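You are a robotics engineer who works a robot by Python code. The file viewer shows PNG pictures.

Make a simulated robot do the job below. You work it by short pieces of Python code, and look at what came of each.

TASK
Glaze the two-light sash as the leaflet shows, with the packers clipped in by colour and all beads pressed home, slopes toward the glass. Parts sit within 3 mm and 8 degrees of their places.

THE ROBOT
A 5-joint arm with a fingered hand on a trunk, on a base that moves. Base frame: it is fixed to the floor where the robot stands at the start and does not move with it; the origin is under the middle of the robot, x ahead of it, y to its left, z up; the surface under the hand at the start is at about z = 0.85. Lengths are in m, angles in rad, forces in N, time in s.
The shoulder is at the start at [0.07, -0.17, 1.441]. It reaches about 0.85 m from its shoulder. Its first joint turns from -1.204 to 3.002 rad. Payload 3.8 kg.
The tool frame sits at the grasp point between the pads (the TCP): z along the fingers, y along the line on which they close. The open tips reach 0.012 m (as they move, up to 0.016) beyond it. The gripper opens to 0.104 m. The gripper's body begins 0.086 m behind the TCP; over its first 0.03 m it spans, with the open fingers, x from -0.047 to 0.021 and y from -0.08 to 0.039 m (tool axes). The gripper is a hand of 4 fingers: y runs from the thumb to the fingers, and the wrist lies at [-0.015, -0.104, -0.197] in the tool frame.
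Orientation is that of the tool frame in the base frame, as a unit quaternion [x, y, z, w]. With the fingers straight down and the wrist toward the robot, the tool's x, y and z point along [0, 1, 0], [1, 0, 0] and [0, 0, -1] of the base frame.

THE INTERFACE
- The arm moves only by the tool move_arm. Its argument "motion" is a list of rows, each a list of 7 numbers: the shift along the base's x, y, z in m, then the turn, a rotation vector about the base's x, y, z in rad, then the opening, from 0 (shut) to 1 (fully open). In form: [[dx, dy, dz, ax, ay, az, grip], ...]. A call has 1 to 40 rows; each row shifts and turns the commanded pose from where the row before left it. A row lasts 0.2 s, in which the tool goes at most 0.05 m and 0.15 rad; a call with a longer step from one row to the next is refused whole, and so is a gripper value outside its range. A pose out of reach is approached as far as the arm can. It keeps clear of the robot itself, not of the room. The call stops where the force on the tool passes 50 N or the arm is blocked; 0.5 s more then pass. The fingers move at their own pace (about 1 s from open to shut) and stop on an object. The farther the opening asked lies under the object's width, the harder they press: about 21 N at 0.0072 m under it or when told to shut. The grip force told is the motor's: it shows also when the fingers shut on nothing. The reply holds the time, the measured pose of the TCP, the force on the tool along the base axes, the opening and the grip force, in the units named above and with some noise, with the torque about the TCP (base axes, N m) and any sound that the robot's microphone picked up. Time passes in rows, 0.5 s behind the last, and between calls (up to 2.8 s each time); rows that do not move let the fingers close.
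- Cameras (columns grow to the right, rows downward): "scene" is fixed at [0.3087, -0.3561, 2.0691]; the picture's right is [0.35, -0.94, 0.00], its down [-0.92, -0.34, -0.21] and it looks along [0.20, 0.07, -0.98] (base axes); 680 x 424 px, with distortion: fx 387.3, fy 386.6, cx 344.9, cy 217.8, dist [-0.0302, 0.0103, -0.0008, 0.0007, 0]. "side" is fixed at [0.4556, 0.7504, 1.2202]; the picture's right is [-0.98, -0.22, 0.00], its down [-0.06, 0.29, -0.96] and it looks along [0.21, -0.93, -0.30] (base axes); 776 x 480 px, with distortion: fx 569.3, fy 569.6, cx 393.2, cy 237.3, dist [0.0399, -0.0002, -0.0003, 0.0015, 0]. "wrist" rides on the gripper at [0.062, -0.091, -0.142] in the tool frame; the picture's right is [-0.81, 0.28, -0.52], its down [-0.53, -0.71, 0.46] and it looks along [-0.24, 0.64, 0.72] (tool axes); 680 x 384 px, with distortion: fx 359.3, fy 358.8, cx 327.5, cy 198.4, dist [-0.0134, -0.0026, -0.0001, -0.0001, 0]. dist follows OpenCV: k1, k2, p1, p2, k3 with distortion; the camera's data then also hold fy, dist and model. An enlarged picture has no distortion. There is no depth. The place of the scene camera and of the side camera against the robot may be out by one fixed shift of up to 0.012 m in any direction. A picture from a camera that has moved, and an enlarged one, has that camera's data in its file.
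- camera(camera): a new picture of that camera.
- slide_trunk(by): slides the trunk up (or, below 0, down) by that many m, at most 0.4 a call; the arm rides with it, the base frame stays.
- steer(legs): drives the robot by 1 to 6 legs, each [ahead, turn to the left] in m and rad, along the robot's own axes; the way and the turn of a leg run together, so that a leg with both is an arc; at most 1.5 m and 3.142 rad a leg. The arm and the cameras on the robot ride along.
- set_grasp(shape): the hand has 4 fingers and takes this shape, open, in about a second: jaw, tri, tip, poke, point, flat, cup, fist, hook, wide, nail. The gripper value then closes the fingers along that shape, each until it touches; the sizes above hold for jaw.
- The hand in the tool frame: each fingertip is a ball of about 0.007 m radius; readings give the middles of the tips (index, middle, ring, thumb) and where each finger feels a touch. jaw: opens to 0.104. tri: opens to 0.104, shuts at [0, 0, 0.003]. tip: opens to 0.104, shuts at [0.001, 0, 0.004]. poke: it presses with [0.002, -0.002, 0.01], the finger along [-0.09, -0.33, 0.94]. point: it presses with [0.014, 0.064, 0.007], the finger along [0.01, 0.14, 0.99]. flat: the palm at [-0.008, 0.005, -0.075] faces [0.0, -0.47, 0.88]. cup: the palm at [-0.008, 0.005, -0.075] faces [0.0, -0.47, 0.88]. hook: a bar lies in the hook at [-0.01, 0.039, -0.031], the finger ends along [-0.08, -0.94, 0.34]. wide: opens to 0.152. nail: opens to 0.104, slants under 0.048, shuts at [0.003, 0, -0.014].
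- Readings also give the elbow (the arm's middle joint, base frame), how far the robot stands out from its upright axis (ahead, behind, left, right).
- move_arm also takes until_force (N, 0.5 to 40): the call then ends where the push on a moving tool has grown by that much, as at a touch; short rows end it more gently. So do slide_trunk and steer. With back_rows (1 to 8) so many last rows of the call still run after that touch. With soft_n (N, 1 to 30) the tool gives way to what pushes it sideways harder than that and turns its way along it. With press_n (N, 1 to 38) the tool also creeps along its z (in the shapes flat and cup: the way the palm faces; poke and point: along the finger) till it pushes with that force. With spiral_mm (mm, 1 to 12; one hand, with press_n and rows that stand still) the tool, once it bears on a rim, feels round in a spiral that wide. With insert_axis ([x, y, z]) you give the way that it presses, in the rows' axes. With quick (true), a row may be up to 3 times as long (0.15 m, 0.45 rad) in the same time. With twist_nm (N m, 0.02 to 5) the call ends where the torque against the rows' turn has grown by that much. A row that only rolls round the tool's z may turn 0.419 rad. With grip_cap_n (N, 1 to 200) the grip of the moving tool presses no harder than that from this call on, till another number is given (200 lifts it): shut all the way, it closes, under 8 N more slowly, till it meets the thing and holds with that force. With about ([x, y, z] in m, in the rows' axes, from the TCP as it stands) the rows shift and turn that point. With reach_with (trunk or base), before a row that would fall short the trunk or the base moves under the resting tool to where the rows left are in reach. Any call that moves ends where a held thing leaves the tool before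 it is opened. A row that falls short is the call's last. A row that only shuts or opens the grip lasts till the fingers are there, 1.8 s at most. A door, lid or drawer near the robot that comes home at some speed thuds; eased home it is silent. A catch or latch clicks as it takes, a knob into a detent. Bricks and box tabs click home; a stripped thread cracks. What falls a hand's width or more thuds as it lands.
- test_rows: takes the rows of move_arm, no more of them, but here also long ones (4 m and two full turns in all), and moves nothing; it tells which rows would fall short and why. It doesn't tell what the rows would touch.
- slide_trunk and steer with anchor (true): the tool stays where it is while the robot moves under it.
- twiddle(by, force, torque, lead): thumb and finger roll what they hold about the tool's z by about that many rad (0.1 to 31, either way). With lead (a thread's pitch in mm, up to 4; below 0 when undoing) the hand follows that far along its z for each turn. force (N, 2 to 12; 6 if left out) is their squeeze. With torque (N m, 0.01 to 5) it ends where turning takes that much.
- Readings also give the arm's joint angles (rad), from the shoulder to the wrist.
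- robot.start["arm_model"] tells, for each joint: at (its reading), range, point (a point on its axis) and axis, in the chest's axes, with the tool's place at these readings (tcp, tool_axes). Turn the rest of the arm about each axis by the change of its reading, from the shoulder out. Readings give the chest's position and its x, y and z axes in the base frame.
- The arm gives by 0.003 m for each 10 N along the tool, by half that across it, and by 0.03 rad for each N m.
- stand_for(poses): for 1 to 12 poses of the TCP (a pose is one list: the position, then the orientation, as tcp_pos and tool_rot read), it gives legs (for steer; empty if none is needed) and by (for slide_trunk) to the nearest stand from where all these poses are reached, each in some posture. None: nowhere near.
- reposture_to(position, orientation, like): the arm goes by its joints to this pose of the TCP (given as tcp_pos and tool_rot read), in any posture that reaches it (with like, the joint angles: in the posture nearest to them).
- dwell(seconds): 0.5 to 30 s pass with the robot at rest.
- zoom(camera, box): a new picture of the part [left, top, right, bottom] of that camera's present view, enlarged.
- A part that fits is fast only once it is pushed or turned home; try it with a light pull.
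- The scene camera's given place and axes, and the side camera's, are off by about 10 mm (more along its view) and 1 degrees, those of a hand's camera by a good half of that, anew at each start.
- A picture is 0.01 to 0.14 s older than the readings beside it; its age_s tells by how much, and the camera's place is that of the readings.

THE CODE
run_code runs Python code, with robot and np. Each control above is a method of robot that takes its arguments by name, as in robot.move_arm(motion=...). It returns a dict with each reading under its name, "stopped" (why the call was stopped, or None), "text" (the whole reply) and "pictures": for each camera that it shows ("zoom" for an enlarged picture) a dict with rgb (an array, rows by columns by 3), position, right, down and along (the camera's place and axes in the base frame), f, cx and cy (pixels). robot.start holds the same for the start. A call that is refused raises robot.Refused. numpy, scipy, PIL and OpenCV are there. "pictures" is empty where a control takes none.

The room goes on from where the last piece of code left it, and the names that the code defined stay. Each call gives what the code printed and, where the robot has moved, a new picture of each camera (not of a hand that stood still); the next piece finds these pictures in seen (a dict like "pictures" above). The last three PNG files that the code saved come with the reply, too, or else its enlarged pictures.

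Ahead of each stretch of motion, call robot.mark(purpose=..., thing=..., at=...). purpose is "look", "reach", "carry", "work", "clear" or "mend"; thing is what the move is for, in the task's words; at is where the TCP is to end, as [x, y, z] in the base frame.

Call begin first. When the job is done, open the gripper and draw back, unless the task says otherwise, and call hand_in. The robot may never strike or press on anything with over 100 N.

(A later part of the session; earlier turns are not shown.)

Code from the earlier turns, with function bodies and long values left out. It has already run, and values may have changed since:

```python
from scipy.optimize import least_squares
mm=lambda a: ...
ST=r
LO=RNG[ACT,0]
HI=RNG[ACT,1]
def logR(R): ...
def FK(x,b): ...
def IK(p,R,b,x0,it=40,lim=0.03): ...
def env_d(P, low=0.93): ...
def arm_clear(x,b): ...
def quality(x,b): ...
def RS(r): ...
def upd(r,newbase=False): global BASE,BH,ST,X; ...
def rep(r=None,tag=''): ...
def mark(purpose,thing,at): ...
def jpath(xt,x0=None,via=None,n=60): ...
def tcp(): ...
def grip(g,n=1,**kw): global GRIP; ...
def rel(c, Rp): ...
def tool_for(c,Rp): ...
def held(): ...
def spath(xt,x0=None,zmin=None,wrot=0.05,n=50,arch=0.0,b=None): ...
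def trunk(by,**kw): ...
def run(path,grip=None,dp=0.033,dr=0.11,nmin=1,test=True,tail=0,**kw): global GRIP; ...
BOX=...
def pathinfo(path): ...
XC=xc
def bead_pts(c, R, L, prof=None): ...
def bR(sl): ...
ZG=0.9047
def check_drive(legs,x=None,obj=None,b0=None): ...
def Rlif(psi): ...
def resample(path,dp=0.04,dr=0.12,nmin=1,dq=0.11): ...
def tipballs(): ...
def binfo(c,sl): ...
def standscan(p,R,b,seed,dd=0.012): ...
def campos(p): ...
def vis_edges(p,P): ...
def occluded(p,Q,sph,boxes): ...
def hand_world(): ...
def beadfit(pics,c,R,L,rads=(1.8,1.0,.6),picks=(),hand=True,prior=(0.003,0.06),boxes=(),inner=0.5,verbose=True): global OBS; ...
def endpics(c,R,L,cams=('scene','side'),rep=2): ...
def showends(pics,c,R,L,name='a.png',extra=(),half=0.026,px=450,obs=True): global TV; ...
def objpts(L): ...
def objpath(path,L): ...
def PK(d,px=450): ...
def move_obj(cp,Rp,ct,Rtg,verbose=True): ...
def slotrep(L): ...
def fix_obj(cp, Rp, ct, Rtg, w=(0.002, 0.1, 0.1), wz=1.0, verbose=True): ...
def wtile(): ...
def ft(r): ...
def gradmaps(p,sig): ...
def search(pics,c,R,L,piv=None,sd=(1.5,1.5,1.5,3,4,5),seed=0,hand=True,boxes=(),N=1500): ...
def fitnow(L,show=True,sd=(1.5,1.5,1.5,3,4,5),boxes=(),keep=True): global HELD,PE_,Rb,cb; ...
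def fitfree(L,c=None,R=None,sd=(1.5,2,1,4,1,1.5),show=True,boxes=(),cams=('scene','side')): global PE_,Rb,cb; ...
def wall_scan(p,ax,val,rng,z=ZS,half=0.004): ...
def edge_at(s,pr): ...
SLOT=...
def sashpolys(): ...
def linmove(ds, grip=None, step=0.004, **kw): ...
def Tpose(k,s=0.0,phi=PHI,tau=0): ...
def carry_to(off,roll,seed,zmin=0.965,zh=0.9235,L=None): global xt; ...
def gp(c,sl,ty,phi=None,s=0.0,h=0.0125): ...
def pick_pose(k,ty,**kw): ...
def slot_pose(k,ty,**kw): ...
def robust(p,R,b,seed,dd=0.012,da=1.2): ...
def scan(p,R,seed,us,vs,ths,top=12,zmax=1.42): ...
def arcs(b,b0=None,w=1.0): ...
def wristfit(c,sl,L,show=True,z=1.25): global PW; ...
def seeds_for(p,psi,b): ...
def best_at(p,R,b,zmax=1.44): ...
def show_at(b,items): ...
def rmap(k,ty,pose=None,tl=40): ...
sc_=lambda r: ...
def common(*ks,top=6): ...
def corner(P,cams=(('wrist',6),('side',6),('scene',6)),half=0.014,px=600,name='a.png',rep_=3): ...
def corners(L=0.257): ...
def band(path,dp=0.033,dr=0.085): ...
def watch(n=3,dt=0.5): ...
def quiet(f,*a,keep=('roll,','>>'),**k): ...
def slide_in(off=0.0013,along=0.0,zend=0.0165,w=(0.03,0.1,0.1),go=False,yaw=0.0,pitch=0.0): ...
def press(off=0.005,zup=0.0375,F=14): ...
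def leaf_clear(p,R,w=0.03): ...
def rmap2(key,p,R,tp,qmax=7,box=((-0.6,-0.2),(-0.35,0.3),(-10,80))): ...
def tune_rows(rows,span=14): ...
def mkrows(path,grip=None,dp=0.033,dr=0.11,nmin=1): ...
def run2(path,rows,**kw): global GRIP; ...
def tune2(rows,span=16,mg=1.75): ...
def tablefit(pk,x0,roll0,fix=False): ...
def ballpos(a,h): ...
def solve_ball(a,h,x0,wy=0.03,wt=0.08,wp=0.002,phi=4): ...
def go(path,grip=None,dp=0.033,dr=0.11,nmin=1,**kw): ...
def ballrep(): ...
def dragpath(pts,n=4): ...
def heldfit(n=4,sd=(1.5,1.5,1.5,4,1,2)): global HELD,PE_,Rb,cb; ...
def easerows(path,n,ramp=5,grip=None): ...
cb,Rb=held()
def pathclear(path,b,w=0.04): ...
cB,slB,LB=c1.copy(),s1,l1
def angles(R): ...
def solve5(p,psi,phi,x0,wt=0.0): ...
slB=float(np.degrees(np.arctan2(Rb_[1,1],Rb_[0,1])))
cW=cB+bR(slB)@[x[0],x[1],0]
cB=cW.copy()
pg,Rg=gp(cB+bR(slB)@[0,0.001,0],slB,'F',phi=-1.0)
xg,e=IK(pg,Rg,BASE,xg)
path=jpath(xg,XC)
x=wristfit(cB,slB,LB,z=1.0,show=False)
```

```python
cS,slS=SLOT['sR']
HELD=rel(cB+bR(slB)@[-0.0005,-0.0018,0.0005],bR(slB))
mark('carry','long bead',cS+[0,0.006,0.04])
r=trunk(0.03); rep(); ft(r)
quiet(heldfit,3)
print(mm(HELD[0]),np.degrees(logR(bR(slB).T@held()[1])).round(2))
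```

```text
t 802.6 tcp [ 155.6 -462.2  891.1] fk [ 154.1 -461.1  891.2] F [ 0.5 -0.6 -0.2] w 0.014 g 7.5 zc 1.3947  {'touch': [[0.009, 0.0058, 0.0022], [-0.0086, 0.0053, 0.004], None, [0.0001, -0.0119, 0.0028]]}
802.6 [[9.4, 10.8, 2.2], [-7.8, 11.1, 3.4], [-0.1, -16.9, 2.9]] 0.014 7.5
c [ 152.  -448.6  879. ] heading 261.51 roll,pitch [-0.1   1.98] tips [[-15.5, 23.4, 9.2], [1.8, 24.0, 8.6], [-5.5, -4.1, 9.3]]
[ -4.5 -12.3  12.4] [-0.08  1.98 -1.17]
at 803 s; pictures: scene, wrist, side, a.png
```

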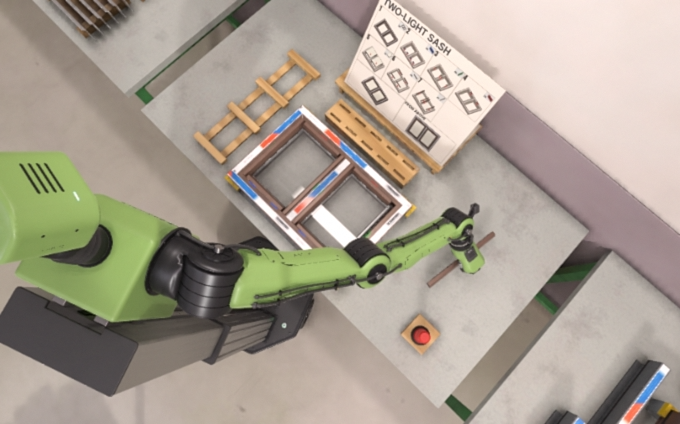

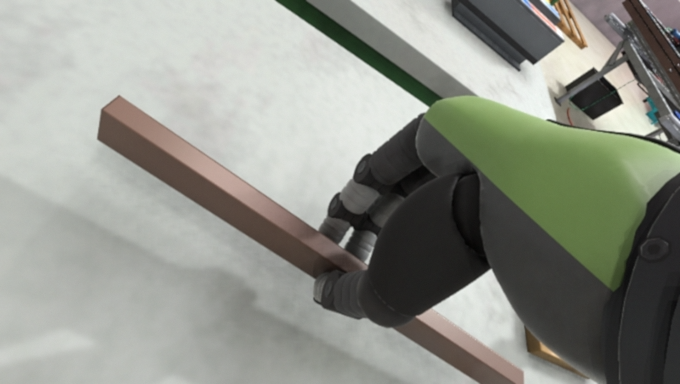

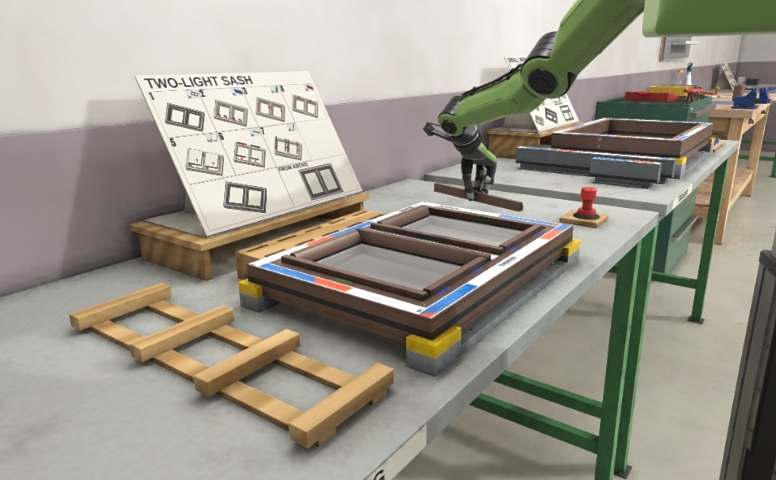

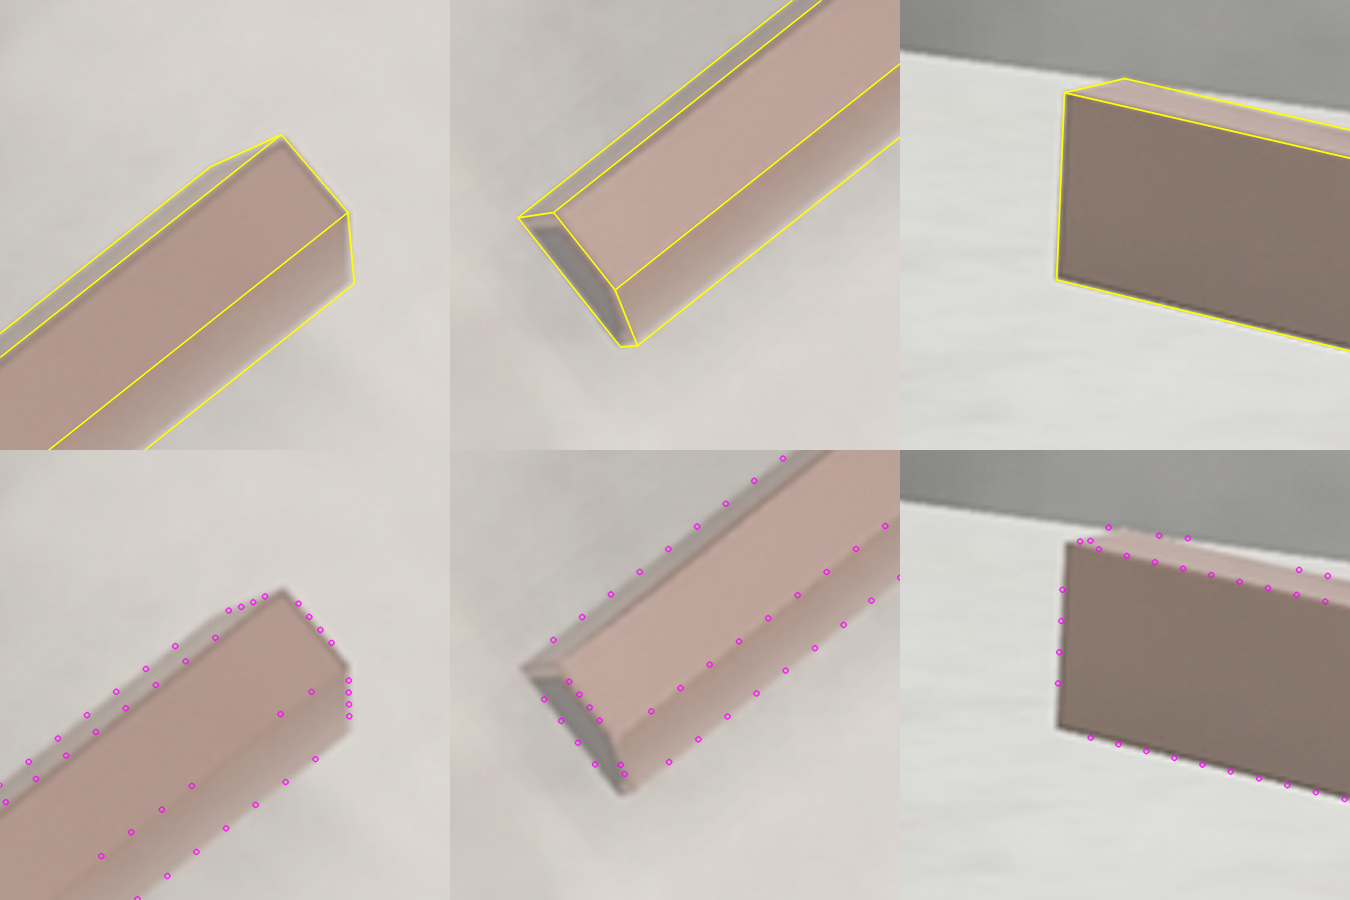

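```python
pt,Rtt=tool_for(cS+bR(slS)@[0,-0.003,0.029],bR(slS)); xt,e=IK(pt,Rtt,BASE,np.array([-1.07,1.89,1.74,0.47,0.85,1.36])); print(xt.round(3),e,quality(xt,BASE),angles(Rtt).round(1))
def beadclear(path):
    o=[]
    for x in path:
        p,R=FK(x,BASE)[:2]; c=p+R@HELD[0]; P=bead_pts(c,R@HELD[1],LB); P=np.concatenate([P[:5]+(P[5:]-P[:5])*s for s in np.linspace(0,1,14)])
        dd=sorted((round(1000*float(np.linalg.norm(np.maximum(np.maximum(b[0]-P,P-b[1]),0),axis=1).min())),k) for k,b in BOX.items())[0]
        o.append((mm(c).round().tolist(),dd,round(float(env_d(P,.85)[1].min()),3),angles(R).round().tolist(),round(arm_clear(x,BASE),3)))
    return o
x0=XC.copy(); x0[5]=1.46
for nm,path in (('j',jpath(xt,x0,n=13)),('s',spath(xt,x0,n=13,wrot=0.15))):
    print(nm)
    for o,x in zip(beadclear(path),path): print('  ',o,x[:5].round(2))
```

```text
[-1.079  1.888  1.774  0.404  0.806  1.375] 7.643920547807777e-08 (np.float64(2.9272154520955787), np.float64(0.7056285592749018)) [91. -2. -1.]
j
   ([152.0, -448.0, 944.0], (89, 'table'), 0.244, [-97.0, -0.0, -1.0], np.float64(0.17)) [ 0.54  0.75  0.51 -1.23  1.61]
   ([152.0, -516.0, 971.0], (98, 'lifter'), 0.249, [-88.0, 3.0, 7.0], np.float64(0.183)) [ 0.4   0.84  0.62 -1.09  1.55]
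   ([159.0, -568.0, 1009.0], (131, 'lifter'), 0.243, [-76.0, 3.0, 15.0], np.float64(0.201)) [ 0.27  0.94  0.72 -0.96  1.48]
   ([172.0, -599.0, 1051.0], (196, 'table'), 0.236, [-64.0, -0.0, 23.0], np.float64(0.224)) [ 0.13  1.03  0.83 -0.82  1.41]
   ([190.0, -607.0, 1092.0], (233, 'table'), 0.231, [-50.0, -6.0, 28.0], np.float64(0.247)) [-0.    1.13  0.93 -0.69  1.34]
   ([210.0, -593.0, 1123.0], (248, 'table'), 0.233, [-36.0, -14.0, 31.0], np.float64(0.269)) [-0.14  1.22  1.04 -0.55  1.28]
   ([227.0, -558.0, 1142.0], (249, 'table'), 0.245, [-21.0, -22.0, 30.0], np.float64(0.285)) [-0.27  1.32  1.14 -0.41  1.21]
   ([236.0, -508.0, 1144.0], (237, 'table'), 0.211, [-3.0, -28.0, 26.0], np.float64(0.272)) [-0.41  1.41  1.25 -0.28  1.14]
   ([230.0, -446.0, 1130.0], (181, 'far'), 0.193, [18.0, -31.0, 17.0], np.float64(0.268)) [-0.54  1.51  1.35 -0.14  1.07]
   ([205.0, -379.0, 1103.0], (133, 'far'), 0.211, [40.0, -30.0, 7.0], np.float64(0.225)) [-0.68  1.6   1.46 -0.    1.01]
   ([158.0, -314.0, 1070.0], (105, 'right'), 0.191, [59.0, -24.0, 0.0], np.float64(0.215)) [-0.81  1.7   1.56  0.13  0.94]
   ([89.0, -255.0, 1039.0], (94, 'right'), 0.161, [76.0, -14.0, -3.0], np.float64(0.253)) [-0.94  1.79  1.67  0.27  0.87]
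   ([1.0, -206.0, 1018.0], (91, 'b_f'), 0.207, [91.0, -2.0, -1.0], np.float64(0.245)) [-1.08  1.89  1.77  0.4   0.81]
s
   ([152.0, -448.0, 944.0], (89, 'table'), 0.244, [-97.0, -0.0, -1.0], np.float64(0.17)) [ 0.54  0.75  0.51 -1.23  1.61]
   ([164.0, -146.0, 955.0], (29, 'b_f'), 0.084, [-145.0, -9.0, -6.0], np.float64(0.114)) [ 1.02  0.36  0.08 -1.66  2.49]
   ([139.0, -108.0, 979.0], (52, 'b_f'), 0.136, [-157.0, -5.0, 4.0], np.float64(0.134)) [ 1.01  0.28  0.17 -1.91  2.78]
   ([117.0, -230.0, 940.0], (17, 'b_f'), 0.183, [-154.0, 2.0, 4.0], np.float64(0.144)) [ 0.7   0.43  0.54 -1.94  2.67]
   ([94.0, -429.0, 962.0], (80, 'table'), 0.3, [-127.0, 12.0, 7.0], np.float64(0.167)) [ 0.25  0.73  1.   -1.74  2.3 ]
   ([127.0, -516.0, 1071.0], (152, 'lifter'), 0.277, [-71.0, 2.0, 27.0], np.float64(0.232)) [-0.22  1.12  1.42 -1.34  1.81]
   ([175.0, -413.0, 1108.0], (141, 'far'), 0.179, [-2.0, -32.0, 17.0], np.float64(0.264)) [-0.63  1.52  1.7  -0.77  1.3 ]
   ([131.0, -257.0, 1063.0], (87, 'right'), 0.156, [76.0, -27.0, -13.0], np.float64(0.23)) [-0.92  1.88  1.8  -0.12  0.85]
   ([49.0, -167.0, 1054.0], (119, 'right'), 0.206, [121.0, -9.0, -6.0], np.float64(0.286)) [-1.07  2.17  1.73  0.54  0.52]
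   ([29.0, -141.0, 1104.0], (180, 'right'), 0.271, [143.0, -5.0, 8.0], np.float64(0.295)) [-1.1   2.34  1.56  1.08  0.36]
   ([59.0, -150.0, 1158.0], (233, 'right'), 0.277, [146.0, -5.0, 12.0], np.float64(0.28)) [-1.05  2.36  1.4   1.36  0.36]
   ([81.0, -183.0, 1141.0], (215, 'b_f'), 0.226, [130.0, -5.0, 7.0], np.float64(0.296)) [-1.01  2.21  1.4   1.2   0.52]
   ([1.0, -206.0, 1018.0], (91, 'b_f'), 0.207, [91.0, -2.0, -1.0], np.float64(0.245)) [-1.08  1.89  1.77  0.4   0.81]
at 803 s; pictures: none, as the robot has not moved
```

```python
def lpath(xt,x0,zlo=0.975,wt=0.15,wz=0.5,n=61,reg=0.01,ws=0.25):
    xt=np.r_[xt[:5],x0[5]]; pa=FK(x0,BASE)[0]; pb=FK(xt,BASE)[0]
    def gen(c,T):
        T=T[:,None]; c=c.reshape(4,5); s=4*T*(1-T); u=2*T-1
        return x0+(xt-x0)*T+np.c_[s*(c[0]+u*c[1]+u*u*c[2]+u**3*c[3]),np.zeros(len(T))]
    T=np.linspace(0,1,21)
    def f(c):
        xs=gen(c,T); F=[FK(x,BASE) for x in xs]; P=np.array([f[0] for f in F]); r=[reg*c]
        for t,x,Fk in list(zip(T,xs,F))[1:-1]:
            p,R=Fk[:2]; zl=min(zlo,pa[2]+t*0.15)
            r+=[wt*R[:2,2],[wz*(p[2]-(pa[2]+(pb[2]-pa[2])*t)),8*min(p[2]-zl,0),3*max(p[0]-0.2,0)],3*np.minimum(x[:5]-LO-.06,0),3*np.maximum(x[:5]-HI+.06,0)]
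        r.append(ws*4*np.diff(P,axis=0).ravel()); r.append(0.05*np.diff(xs[:,:5],axis=0).ravel())
        return np.concatenate(r)
    s=least_squares(f,np.zeros(20),max_nfev=60)
    return gen(s.x,np.linspace(0,1,n))
for zc in (1.44,1.46):
    x0=XC.copy(); x0[5]=zc; path=lpath(xt,x0); print(zc,pathinfo(path))
    for o,x in zip(beadclear(path[::4]),path[::4]): print('  ',o,x[:5].round(2))
```

```text
1.44 {'zmin': 0.936, 'zmax': 1.011, 'end': [-4.4, -194.1, 1010.5], 'clear': 0.15, 'tilt': 6.2, 'jump': 0.084}
   ([152.0, -448.0, 924.0], (69, 'table'), 0.244, [-97.0, -0.0, -1.0], np.float64(0.15)) [ 0.54  0.75  0.51 -1.23  1.61]
   ([146.0, -422.0, 934.0], (80, 'table'), 0.229, [-102.0, -0.0, 0.0], np.float64(0.158)) [ 0.46  0.73  0.71 -1.43  1.73]
   ([142.0, -396.0, 946.0], (92, 'table'), 0.21, [-104.0, -0.0, 1.0], np.float64(0.169)) [ 0.4   0.71  0.88 -1.58  1.79]
   ([135.0, -370.0, 956.0], (102, 'table'), 0.184, [-102.0, -0.0, 2.0], np.float64(0.176)) [ 0.34  0.7   1.06 -1.69  1.81]
   ([124.0, -343.0, 962.0], (93, 'right'), 0.154, [-97.0, -0.0, 2.0], np.float64(0.182)) [ 0.25  0.69  1.24 -1.75  1.8 ]
   ([108.0, -318.0, 963.0], (87, 'right'), 0.128, [-90.0, -0.0, 2.0], np.float64(0.183)) [ 0.15  0.68  1.42 -1.77  1.76]
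   ([87.0, -298.0, 962.0], (64, 'far'), 0.12, [-80.0, -0.0, 3.0], np.float64(0.182)) [ 0.02  0.68  1.61 -1.75  1.71]
   ([64.0, -282.0, 962.0], (48, 'far'), 0.134, [-69.0, 0.0, 3.0], np.float64(0.181)) [-0.12  0.71  1.77 -1.67  1.65]
   ([43.0, -271.0, 963.0], (48, 'b_f'), 0.162, [-55.0, 1.0, 4.0], np.float64(0.181)) [-0.28  0.75  1.91 -1.55  1.59]
   ([27.0, -262.0, 967.0], (45, 'b_f'), 0.196, [-40.0, 1.0, 5.0], np.float64(0.182)) [-0.43  0.84  2.02 -1.36  1.54]
   ([16.0, -251.0, 970.0], (53, 'right'), 0.235, [-24.0, 0.0, 6.0], np.float64(0.184)) [-0.58  0.96  2.07 -1.13  1.49]
   ([9.0, -239.0, 972.0], (54, 'right'), 0.281, [-5.0, -0.0, 6.0], np.float64(0.187)) [-0.72  1.11  2.08 -0.85  1.44]
   ([3.0, -228.0, 973.0], (54, 'right'), 0.289, [15.0, -1.0, 4.0], np.float64(0.191)) [-0.84  1.3   2.03 -0.54  1.37]
   ([-1.0, -222.0, 976.0], (58, 'right'), 0.246, [38.0, -1.0, 1.0], np.float64(0.2)) [-0.94  1.5   1.95 -0.21  1.26]
   ([0.0, -218.0, 986.0], (61, 'b_n'), 0.204, [63.0, -1.0, -1.0], np.float64(0.213)) [-1.02  1.71  1.85  0.11  1.09]
   ([1.0, -206.0, 998.0], (71, 'b_f'), 0.199, [91.0, -2.0, -1.0], np.float64(0.225)) [-1.08  1.89  1.77  0.4   0.81]
1.46 {'zmin': 0.956, 'zmax': 1.031, 'end': [-4.4, -194.1, 1030.5], 'clear': 0.17, 'tilt': 6.0, 'jump': 0.077}
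   ([152.0, -448.0, 944.0], (89, 'table'), 0.244, [-97.0, -0.0, -1.0], np.float64(0.17)) [ 0.54  0.75  0.51 -1.23  1.61]
   ([145.0, -422.0, 954.0], (100, 'table'), 0.234, [-103.0, -0.0, 0.0], np.float64(0.178)) [ 0.47  0.73  0.7  -1.43  1.74]
   ([139.0, -397.0, 962.0], (108, 'table'), 0.213, [-104.0, -0.0, 1.0], np.float64(0.184)) [ 0.4   0.71  0.88 -1.57  1.79]
   ([131.0, -370.0, 965.0], (111, 'table'), 0.183, [-100.0, -0.0, 2.0], np.float64(0.185)) [ 0.31  0.69  1.06 -1.65  1.8 ]
   ([118.0, -344.0, 965.0], (104, 'right'), 0.151, [-93.0, -0.0, 2.0], np.float64(0.186)) [ 0.2   0.68  1.25 -1.69  1.78]
   ([99.0, -320.0, 964.0], (88, 'far'), 0.128, [-84.0, -0.0, 2.0], np.float64(0.184)) [ 0.07  0.68  1.45 -1.68  1.73]
   ([77.0, -301.0, 964.0], (61, 'far'), 0.129, [-74.0, -0.0, 3.0], np.float64(0.184)) [-0.06  0.69  1.63 -1.63  1.68]
   ([54.0, -287.0, 967.0], (53, 'far'), 0.148, [-61.0, 0.0, 4.0], np.float64(0.185)) [-0.21  0.73  1.79 -1.54  1.62]
   ([36.0, -276.0, 973.0], (52, 'b_f'), 0.18, [-48.0, 1.0, 5.0], np.float64(0.189)) [-0.37  0.79  1.92 -1.41  1.57]
   ([22.0, -265.0, 980.0], (61, 'b_f'), 0.216, [-33.0, 1.0, 6.0], np.float64(0.195)) [-0.51  0.89  2.01 -1.22  1.52]
   ([13.0, -252.0, 986.0], (69, 'right'), 0.256, [-17.0, 0.0, 6.0], np.float64(0.2)) [-0.65  1.02  2.06 -1.    1.48]
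   ([6.0, -240.0, 990.0], (72, 'right'), 0.299, [2.0, -0.0, 5.0], np.float64(0.206)) [-0.77  1.18  2.05 -0.73  1.42]
   ([2.0, -229.0, 993.0], (74, 'right'), 0.283, [22.0, -1.0, 3.0], np.float64(0.213)) [-0.88  1.37  2.   -0.44  1.35]
   ([-0.0, -222.0, 998.0], (78, 'b_n'), 0.239, [44.0, -0.0, -0.0], np.float64(0.223)) [-0.96  1.56  1.92 -0.13  1.24]
   ([1.0, -217.0, 1008.0], (84, 'b_n'), 0.206, [67.0, -0.0, -2.0], np.float64(0.236)) [-1.03  1.75  1.84  0.16  1.07]
   ([1.0, -206.0, 1018.0], (91, 'b_f'), 0.207, [91.0, -2.0, -1.0], np.float64(0.245)) [-1.08  1.89  1.77  0.4   0.81]
at 803 s; pictures: none, as the robot has not moved
```

```python
r=trunk(1.44-X[5]); rep()
path=lpath(xt,XC); print(pathinfo(path),min(o[1] for o in beadclear(path[::2])))
rows=easerows(path,40,ramp=4); tx=robot.test_rows(motion=rows)['text']; print(tx)
if tx.startswith('every') and r['gripper_width']>0.01:
    r=run2(path,rows); rep(); ft(r); print(mm(held()[0]))
```

```text
t 803.8 tcp [ 155.3 -461.1  936.1] fk [ 154.2 -461.   936.8] F [ 1.8  0.4 -0.7] w 0.014 g 8.3 zc 1.4402  {'touch': [[0.0088, 0.006, 0.0023], [-0.0093, 0.0067, 0.0044], None, [-0.0007, -0.0125, 0.0031]]}
{'zmin': 0.937, 'zmax': 1.011, 'end': [-4.2, -194.0, 1011.4], 'clear': 0.151, 'tilt': 6.2, 'jump': 0.084} (43, 'b_f')
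rows 40 max step 0.0357 0.1
every row is in reach
fingertips at the last pose, as now bent (base frame): [[0.51, -0.316, 1.008], [0.527, -0.323, 1.008], [0.534, -0.342, 1.078], [0.508, -0.346, 1.009]]
 t 812.2 tcp [  -3.5 -195.6 1010.2] fk [  -4.5 -196.  1010.8] F [-0.2 -0.8 -0.1] w 0.0141 g 8.1 zc 1.4414  {'touch': [[0.0088, 0.0064, 0.0026], [-0.008, 0.0064, 0.0044], None, [0.0002, -0.0108, 0.0036]]}
812.2 [[9.4, 10.8, 2.2], [-9.1, 10.9, 3.8], [-0.1, -16.9, 2.9]] 0.0141 8.1
[   1.  -208.3  998.5]
at 812 s; pictures: scene, wrist, side
```

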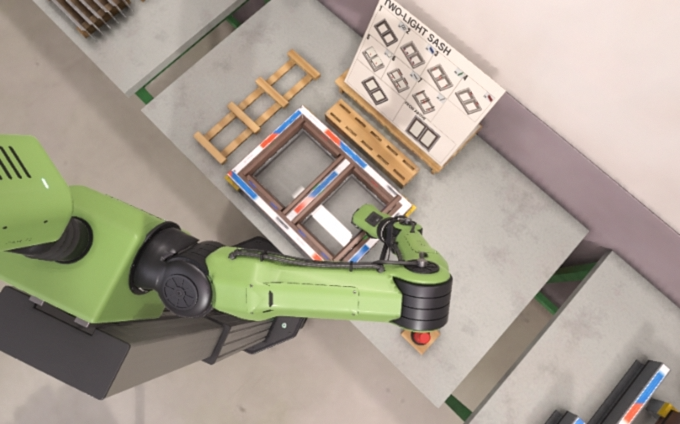

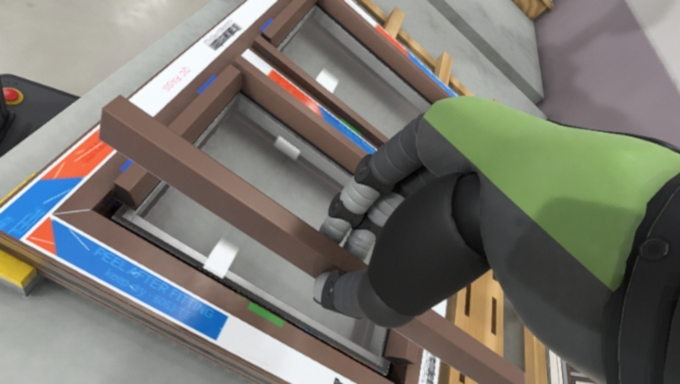

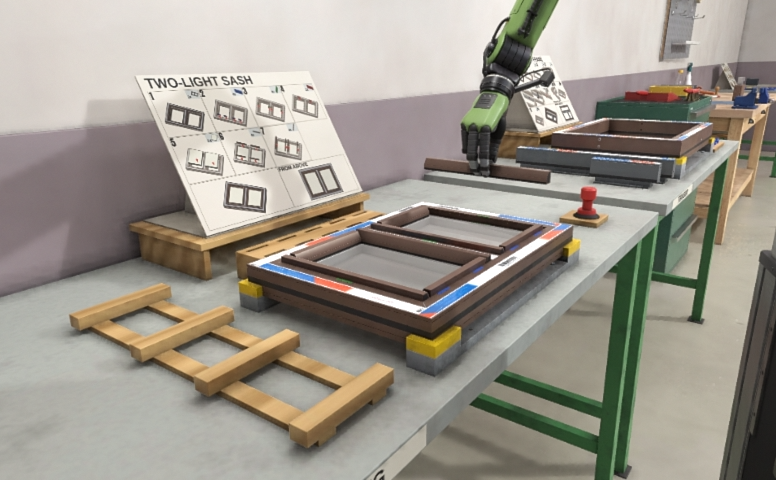

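```python
r=trunk(ZG+0.031-held()[0][2]); rep(); ft(r)
quiet(fitnow,LB,sd=(2,2,2,4,4,5))
```

```text
t 813.5 tcp [  -4.1 -195.   949.8] fk [  -4.5 -194.9  949.6] F [-0.1  0.2 -0.3] w 0.0149 g 8.6 zc 1.3795  {'touch': [[0.0095, 0.0057, 0.0037], [-0.0082, 0.0064, 0.0025], None, [0.0004, -0.0113, 0.0025]]}
813.5 [[9.4, 10.8, 2.2], [-8.1, 11.1, 2.8], [-0.1, -16.9, 2.9]] 0.0149 8.6
roll,pitch,yaw [ 0.88 -1.75 -1.48] back foot ends (along,off wall,up) [[-128.2, 0.8, 28.8], [128.5, -5.9, 36.6]] centre [ 0.1 -2.5 32.7]
at 814 s; pictures: scene, wrist, side, a.png
```

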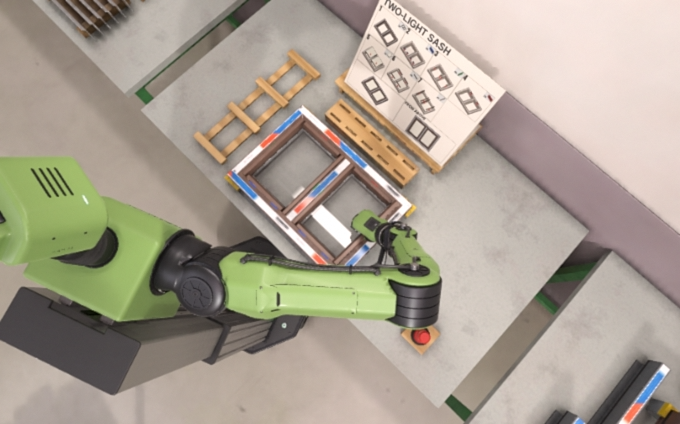

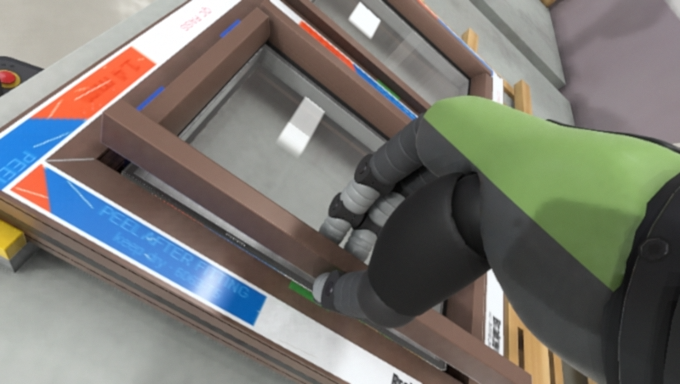

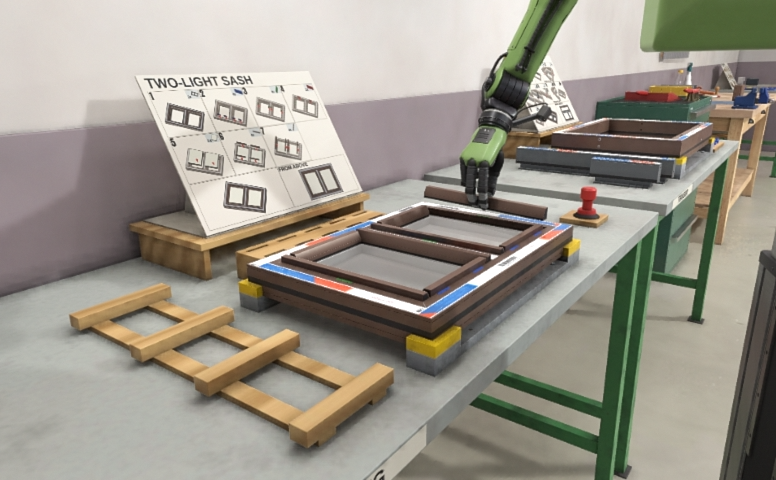

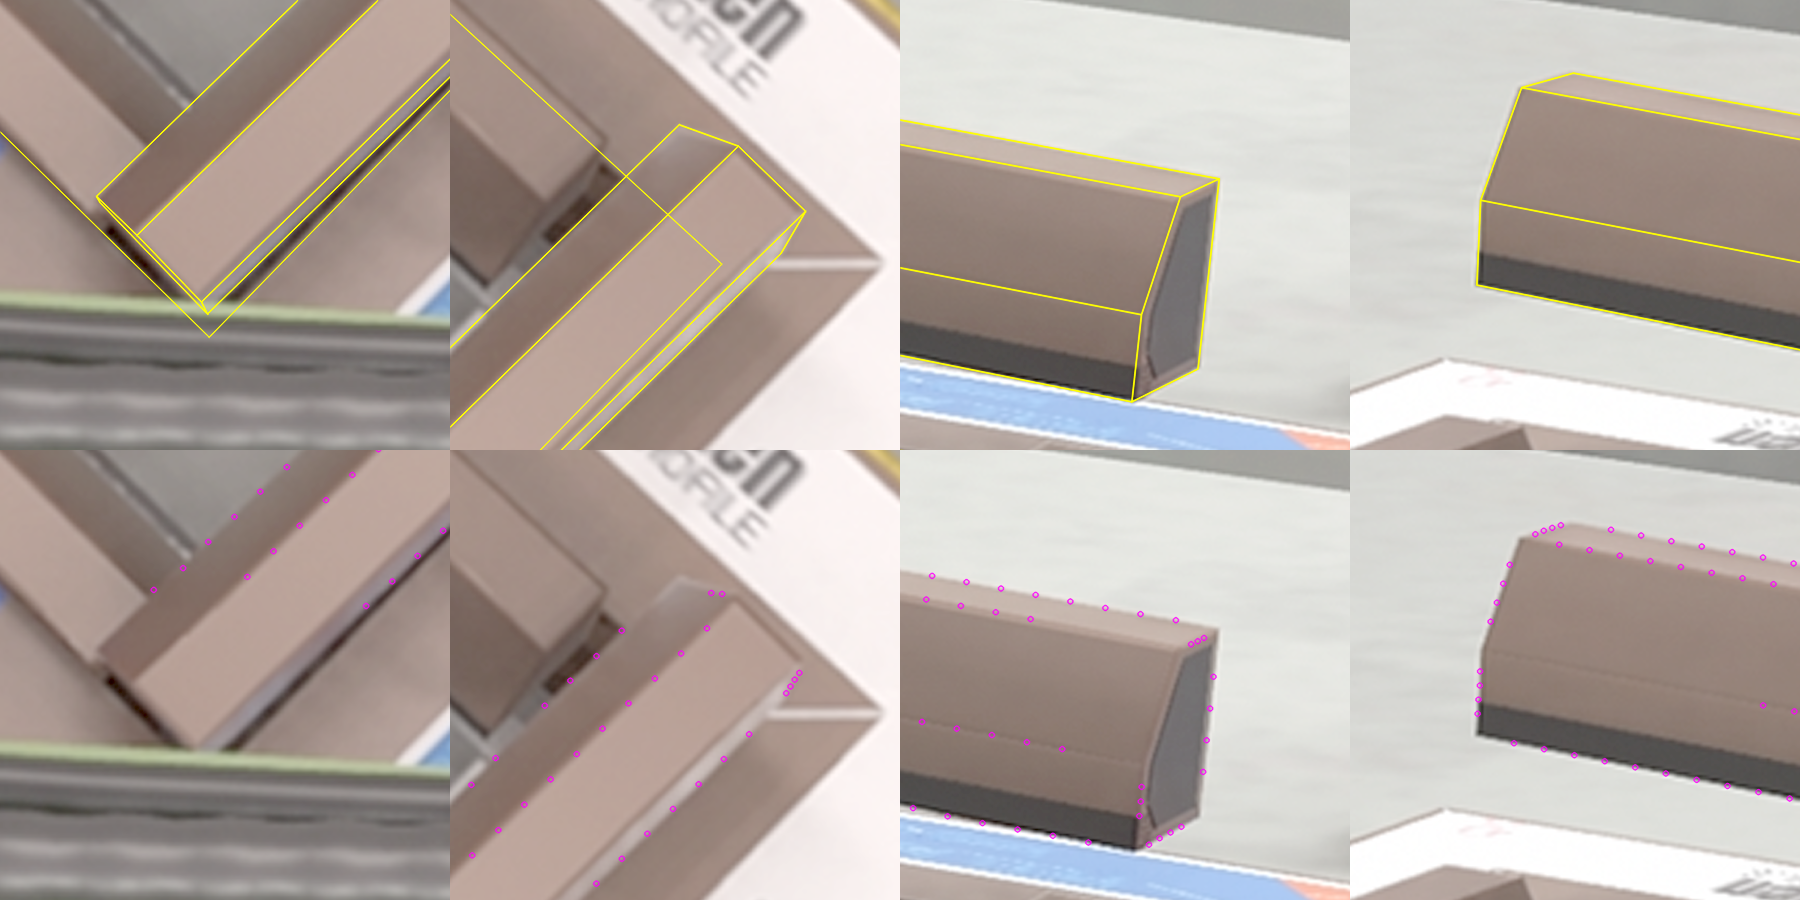

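```python
path=fix_obj(cb,Rb,cS+bR(slS)@[0,-0.003,0.029],bR(slS),w=(0.03,0.1,0.1),wz=0.05)
zs=[bead_pts(FK(x,BASE)[0]+FK(x,BASE)[1]@HELD[0],FK(x,BASE)[1]@HELD[1],LB)[:,2].min() for x in path]; print(mm(np.array(zs)-ZG))
if min(zs)>ZG+0.025:
    run(path,dp=0.004,nmin=2); rep(); ft(ST)
    quiet(fitnow,LB,sd=(1,1,1,3,2,2))
```

```text
q [-1.1   1.93  1.75  0.44  0.83] err [-0.  -0.   4.8] rot err [-0.07 -0.01 -0.  ] tcp move [-0.1 -0.4  1. ] zmin 933.5
[27.9 28.4 28.9 29.5 30.  30.6 31.1 31.7 32.2 32.7]
 t 814.3 tcp [  -4.5 -194.2  950.6] fk [  -5.2 -194.5  950.3] F [0.4 0.6 0.1] w 0.0149 g 8.4 zc 1.3793  {'touch': [[0.0091, 0.0064, 0.0042], [-0.0085, 0.0057, 0.0038], None, [0.0, -0.0121, 0.0033]]}
814.3 [[9.4, 10.8, 2.2], [-8.1, 11.1, 2.8], [-0.1, -16.9, 2.9]] 0.0149 8.4
roll,pitch,yaw [-0.19 -0.5  -0.21] back foot ends (along,off wall,up) [[-128.7, -2.0, 32.7], [128.2, -3.0, 35.0]] centre [-0.2 -2.5 33.9]
at 814 s; pictures: scene, wrist, side, a.png
```

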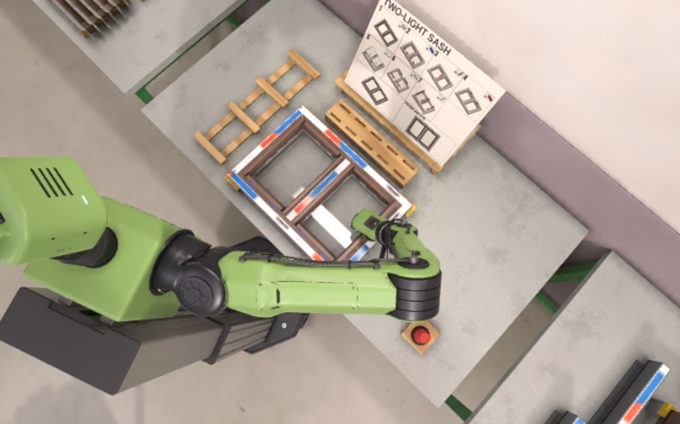

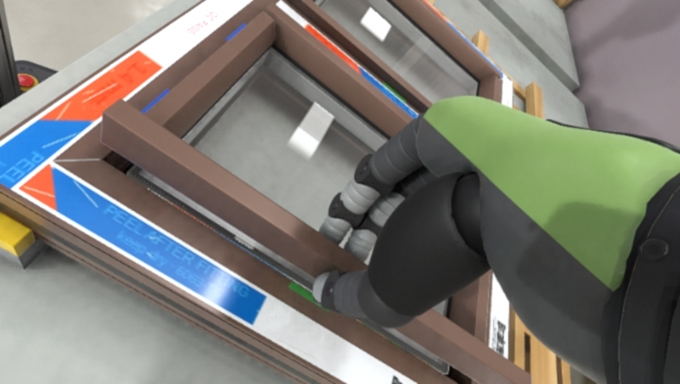

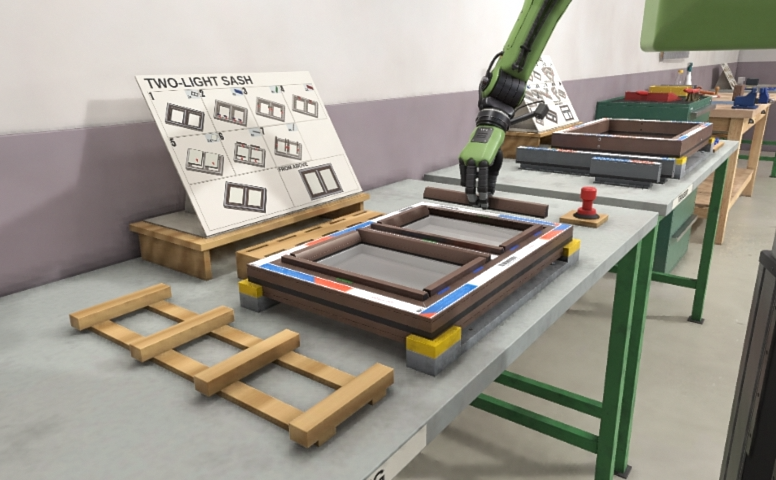

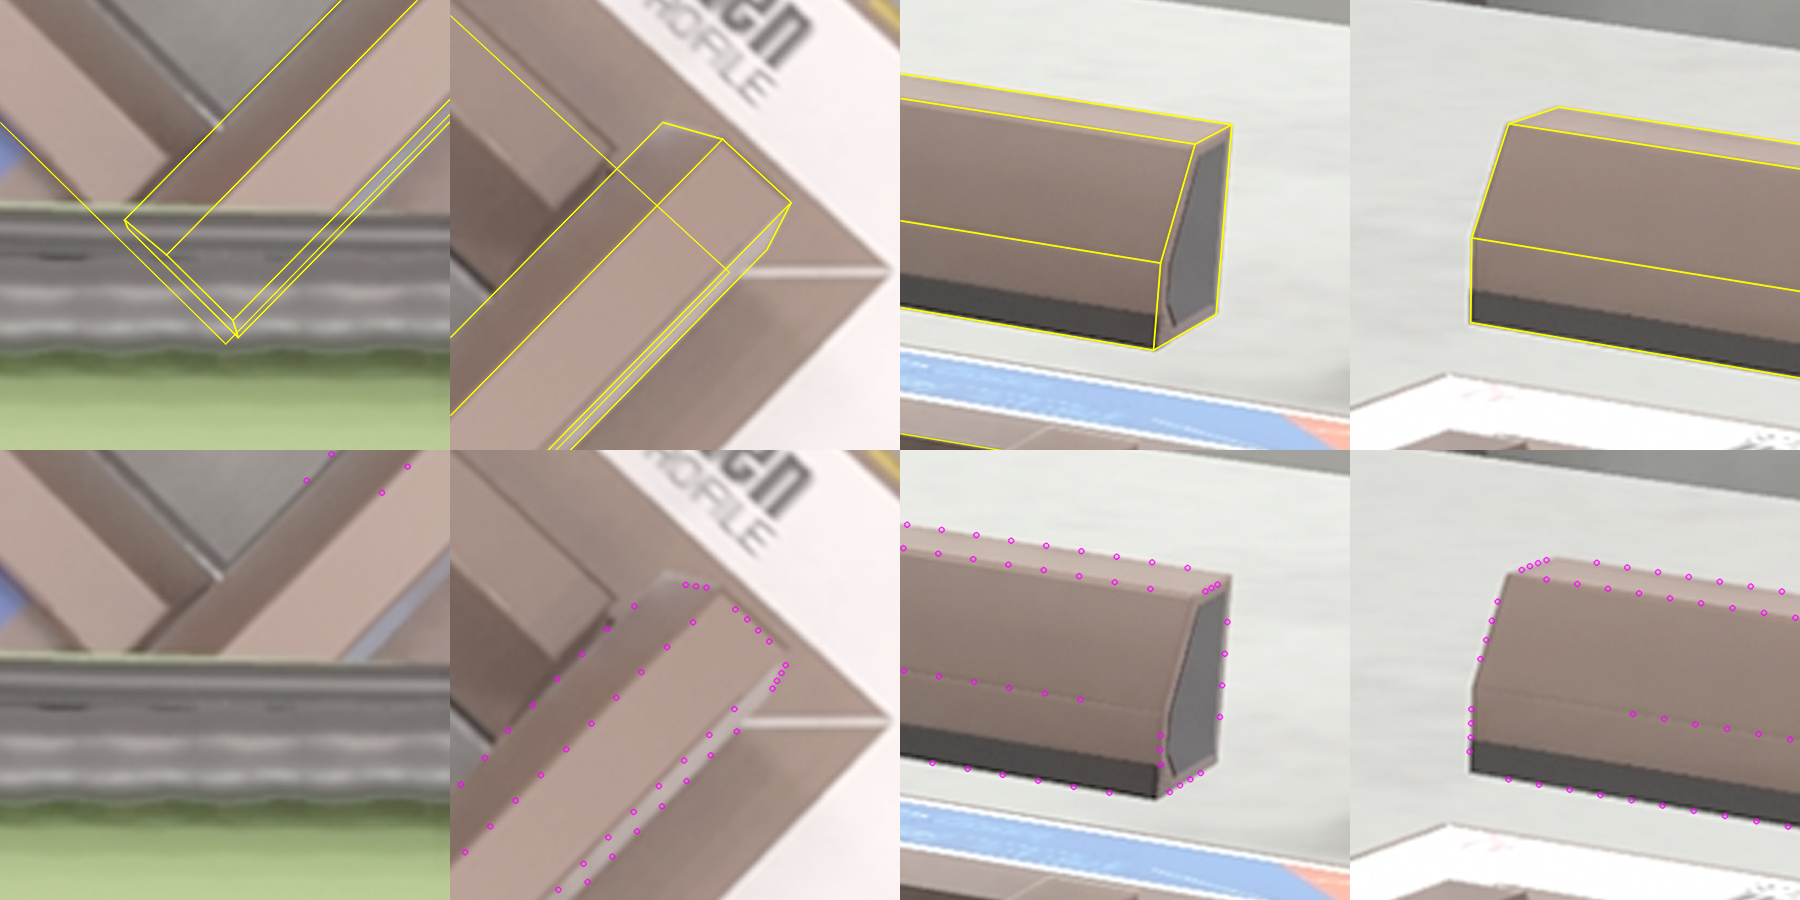

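```python
slide_in(go=False); binfo(cb,slS); print(XC.round(3),LO)
```

```text
q [-1.09  1.94  1.76  0.44  0.84] err [-0.  -0.   2.7] rot err [-0.01 -0.   -0.  ] tcp move [0.3 3.8 2.8] zmin 937.4
dz 2.8 trunk -20.2 start height 13.7
tips in bead frame [[-14.7, 22.2, 9.5], [2.8, 23.1, 8.9], [-4.2, -5.2, 9.7]] tcp [-5.3 11.6 11.9]
[-1.098  1.93   1.755  0.435  0.831  1.379] [-1.1519 -0.4014  0.0349 -2.0071 -3.002 ]
at 814 s; pictures: none, as the robot has not moved
```

```python
mark('carry','long bead',cS+bR(slS)@[-0.005,0.0125,0.024])
slide_in(zend=0.0195,go=True)
quiet(fitnow,LB,sd=(1,1,1,3,2,2))
```

```text
q [-1.09  1.94  1.76  0.44  0.84] err [-0.  -0.   2.7] rot err [-0.01 -0.   -0.  ] tcp move [0.3 3.8 2.8] zmin 937.4
dz 2.8 trunk -17.2 start height 16.7
 t 815.2 tcp [  -4.7 -194.4  931.5] fk [  -5.  -195.9  931.9] F [ 0.1  0.3 -0.4] w 0.0149 g 8.2 zc 1.3614  {'touch': [[0.0096, 0.0063, 0.0031], [-0.0084, 0.006, 0.0028], None, [0.0003, -0.0123, 0.0023]]}
   band -4.0..3.0 mm
 t 816.2 tcp [  -4.  -192.2  935. ] fk [  -4.4 -191.5  935.1] F [-0.5  0.7 -0.3] w 0.0149 g 8.3 zc 1.3617  {'touch': [[0.0094, 0.0064, 0.0041], [-0.0076, 0.0064, 0.0027], None, [-0.0002, -0.0122, 0.0029]]}
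816.2 [[9.4, 10.8, 2.2], [-8.1, 11.1, 2.8], [-0.1, -16.9, 2.9]] 0.0149 8.3
roll,pitch,yaw [ 0.95 -0.    0.1 ] back foot ends (along,off wall,up) [[-128.7, 0.6, 18.6], [128.2, 1.1, 18.6]] centre [-0.3  0.9 18.6]
at 816 s; pictures: scene, wrist, side, a.png
```

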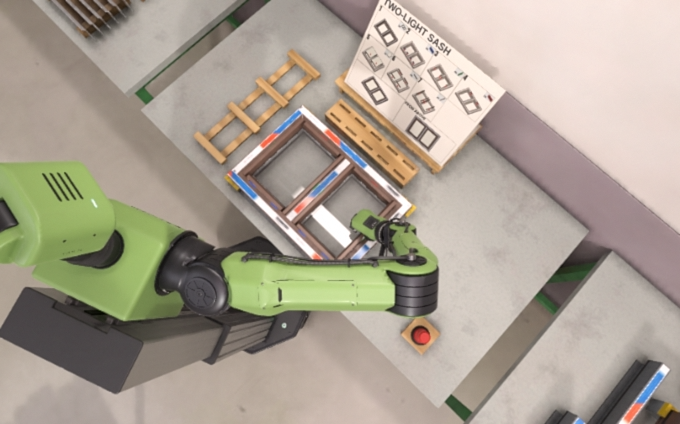

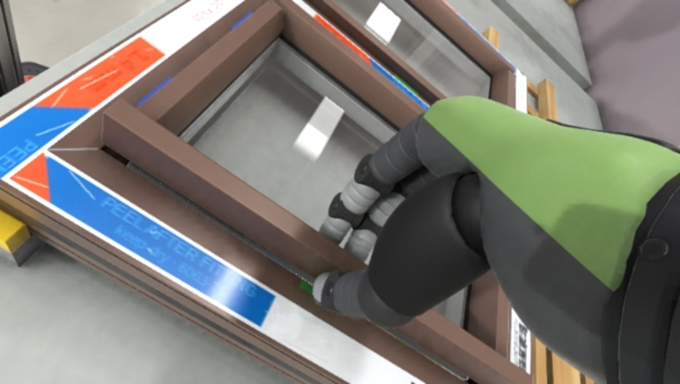

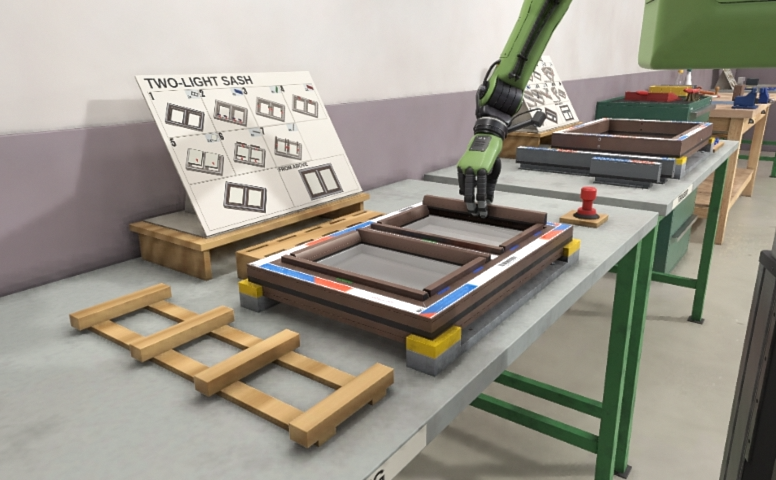

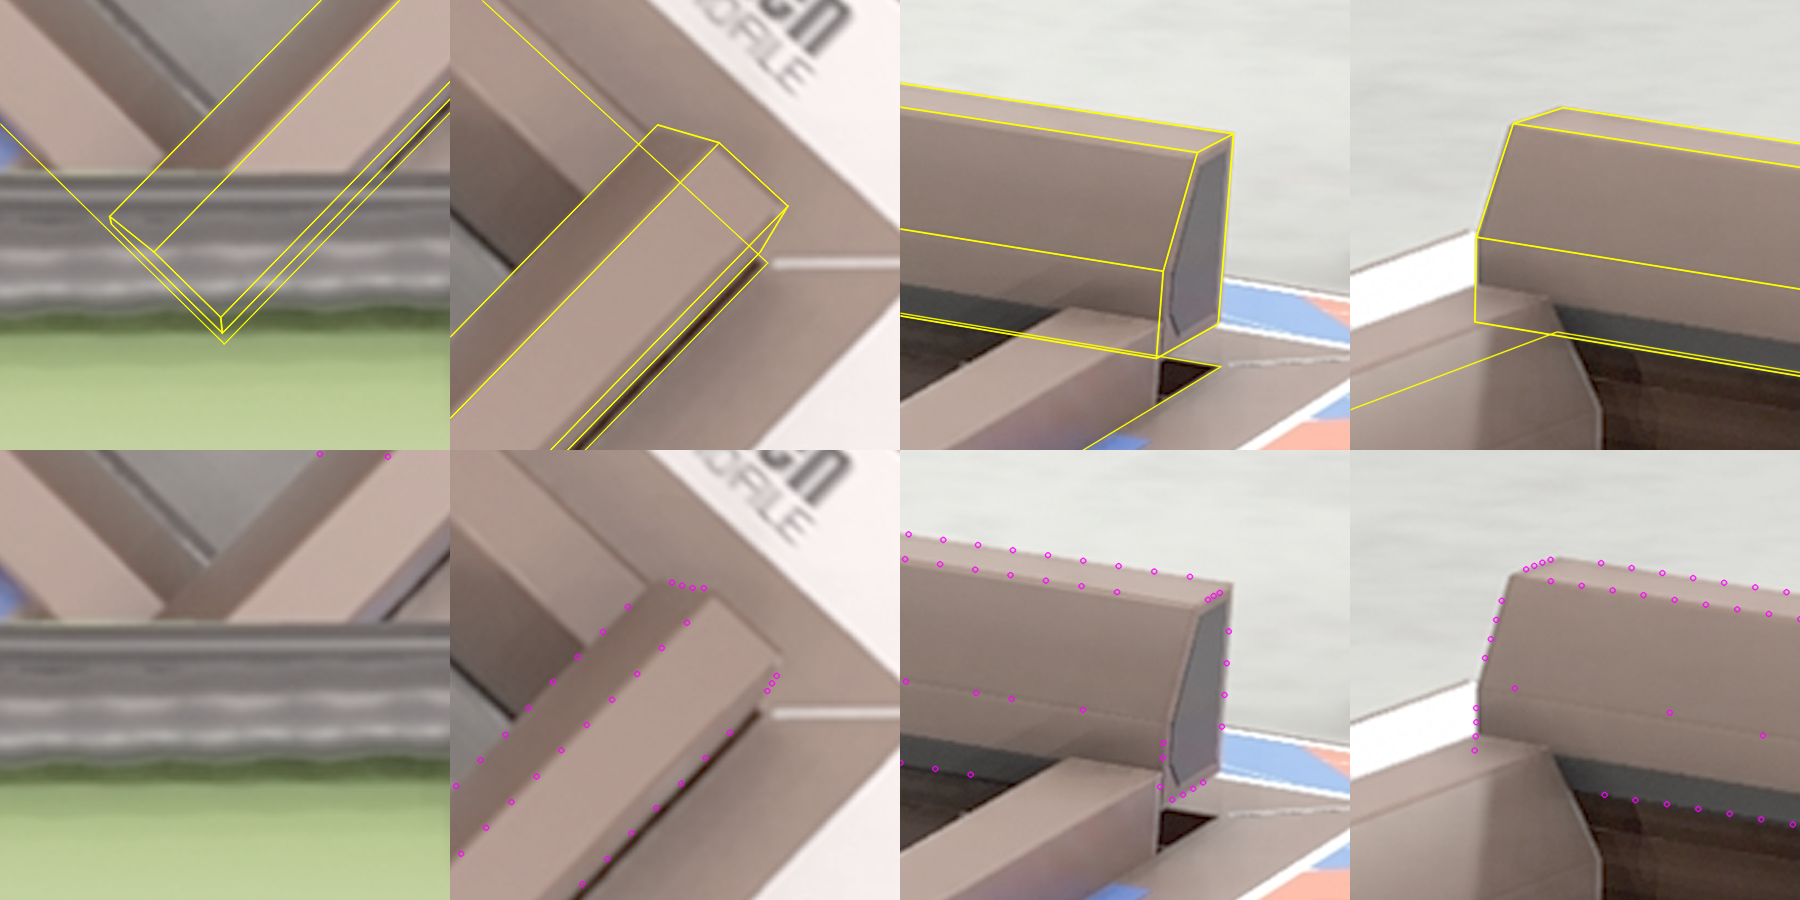

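```python
r=trunk(-0.010,until_force=2.5); rep(); ft(r)
quiet(fitnow,LB,sd=(1,1,2,3,2,1)); binfo(cS,slS)
import shutil; shutil.copy('a.png','b.png'); corners()
```

```text
t 817.4 tcp [  -3.1 -191.1  929.5] fk [  -4.1 -191.   929.2] F [ 0.7 -1.8  2.3] w 0.0154 g 7.8 zc 1.3555 the force on the tool changed by as much as was asked; the commanded pose is now the measured one {'touch': [[0.0094, 0.0061, 0.003], [-0.0072, 0.0046, 0.0025], None, [0.0019, -0.0146, 0.0046]]}
817.4 [[8.0, 10.8, 3.2], [-8.4, 9.8, 3.3], [0.4, -17.6, 1.8]] 0.0154 7.8
roll,pitch,yaw [0.92 0.02 0.35] back foot ends (along,off wall,up) [[-128.9, -0.4, 13.0], [128.0, 1.2, 12.9]] centre [-0.4  0.4 13. ]
tips in bead frame [[-12.3, 22.7, 21.3], [4.1, 22.4, 21.1], [-3.4, -5.3, 23.6]] tcp [-4.3 12.4 24.6]
at 817 s; pictures: scene, wrist, side, b.png, a.png
```

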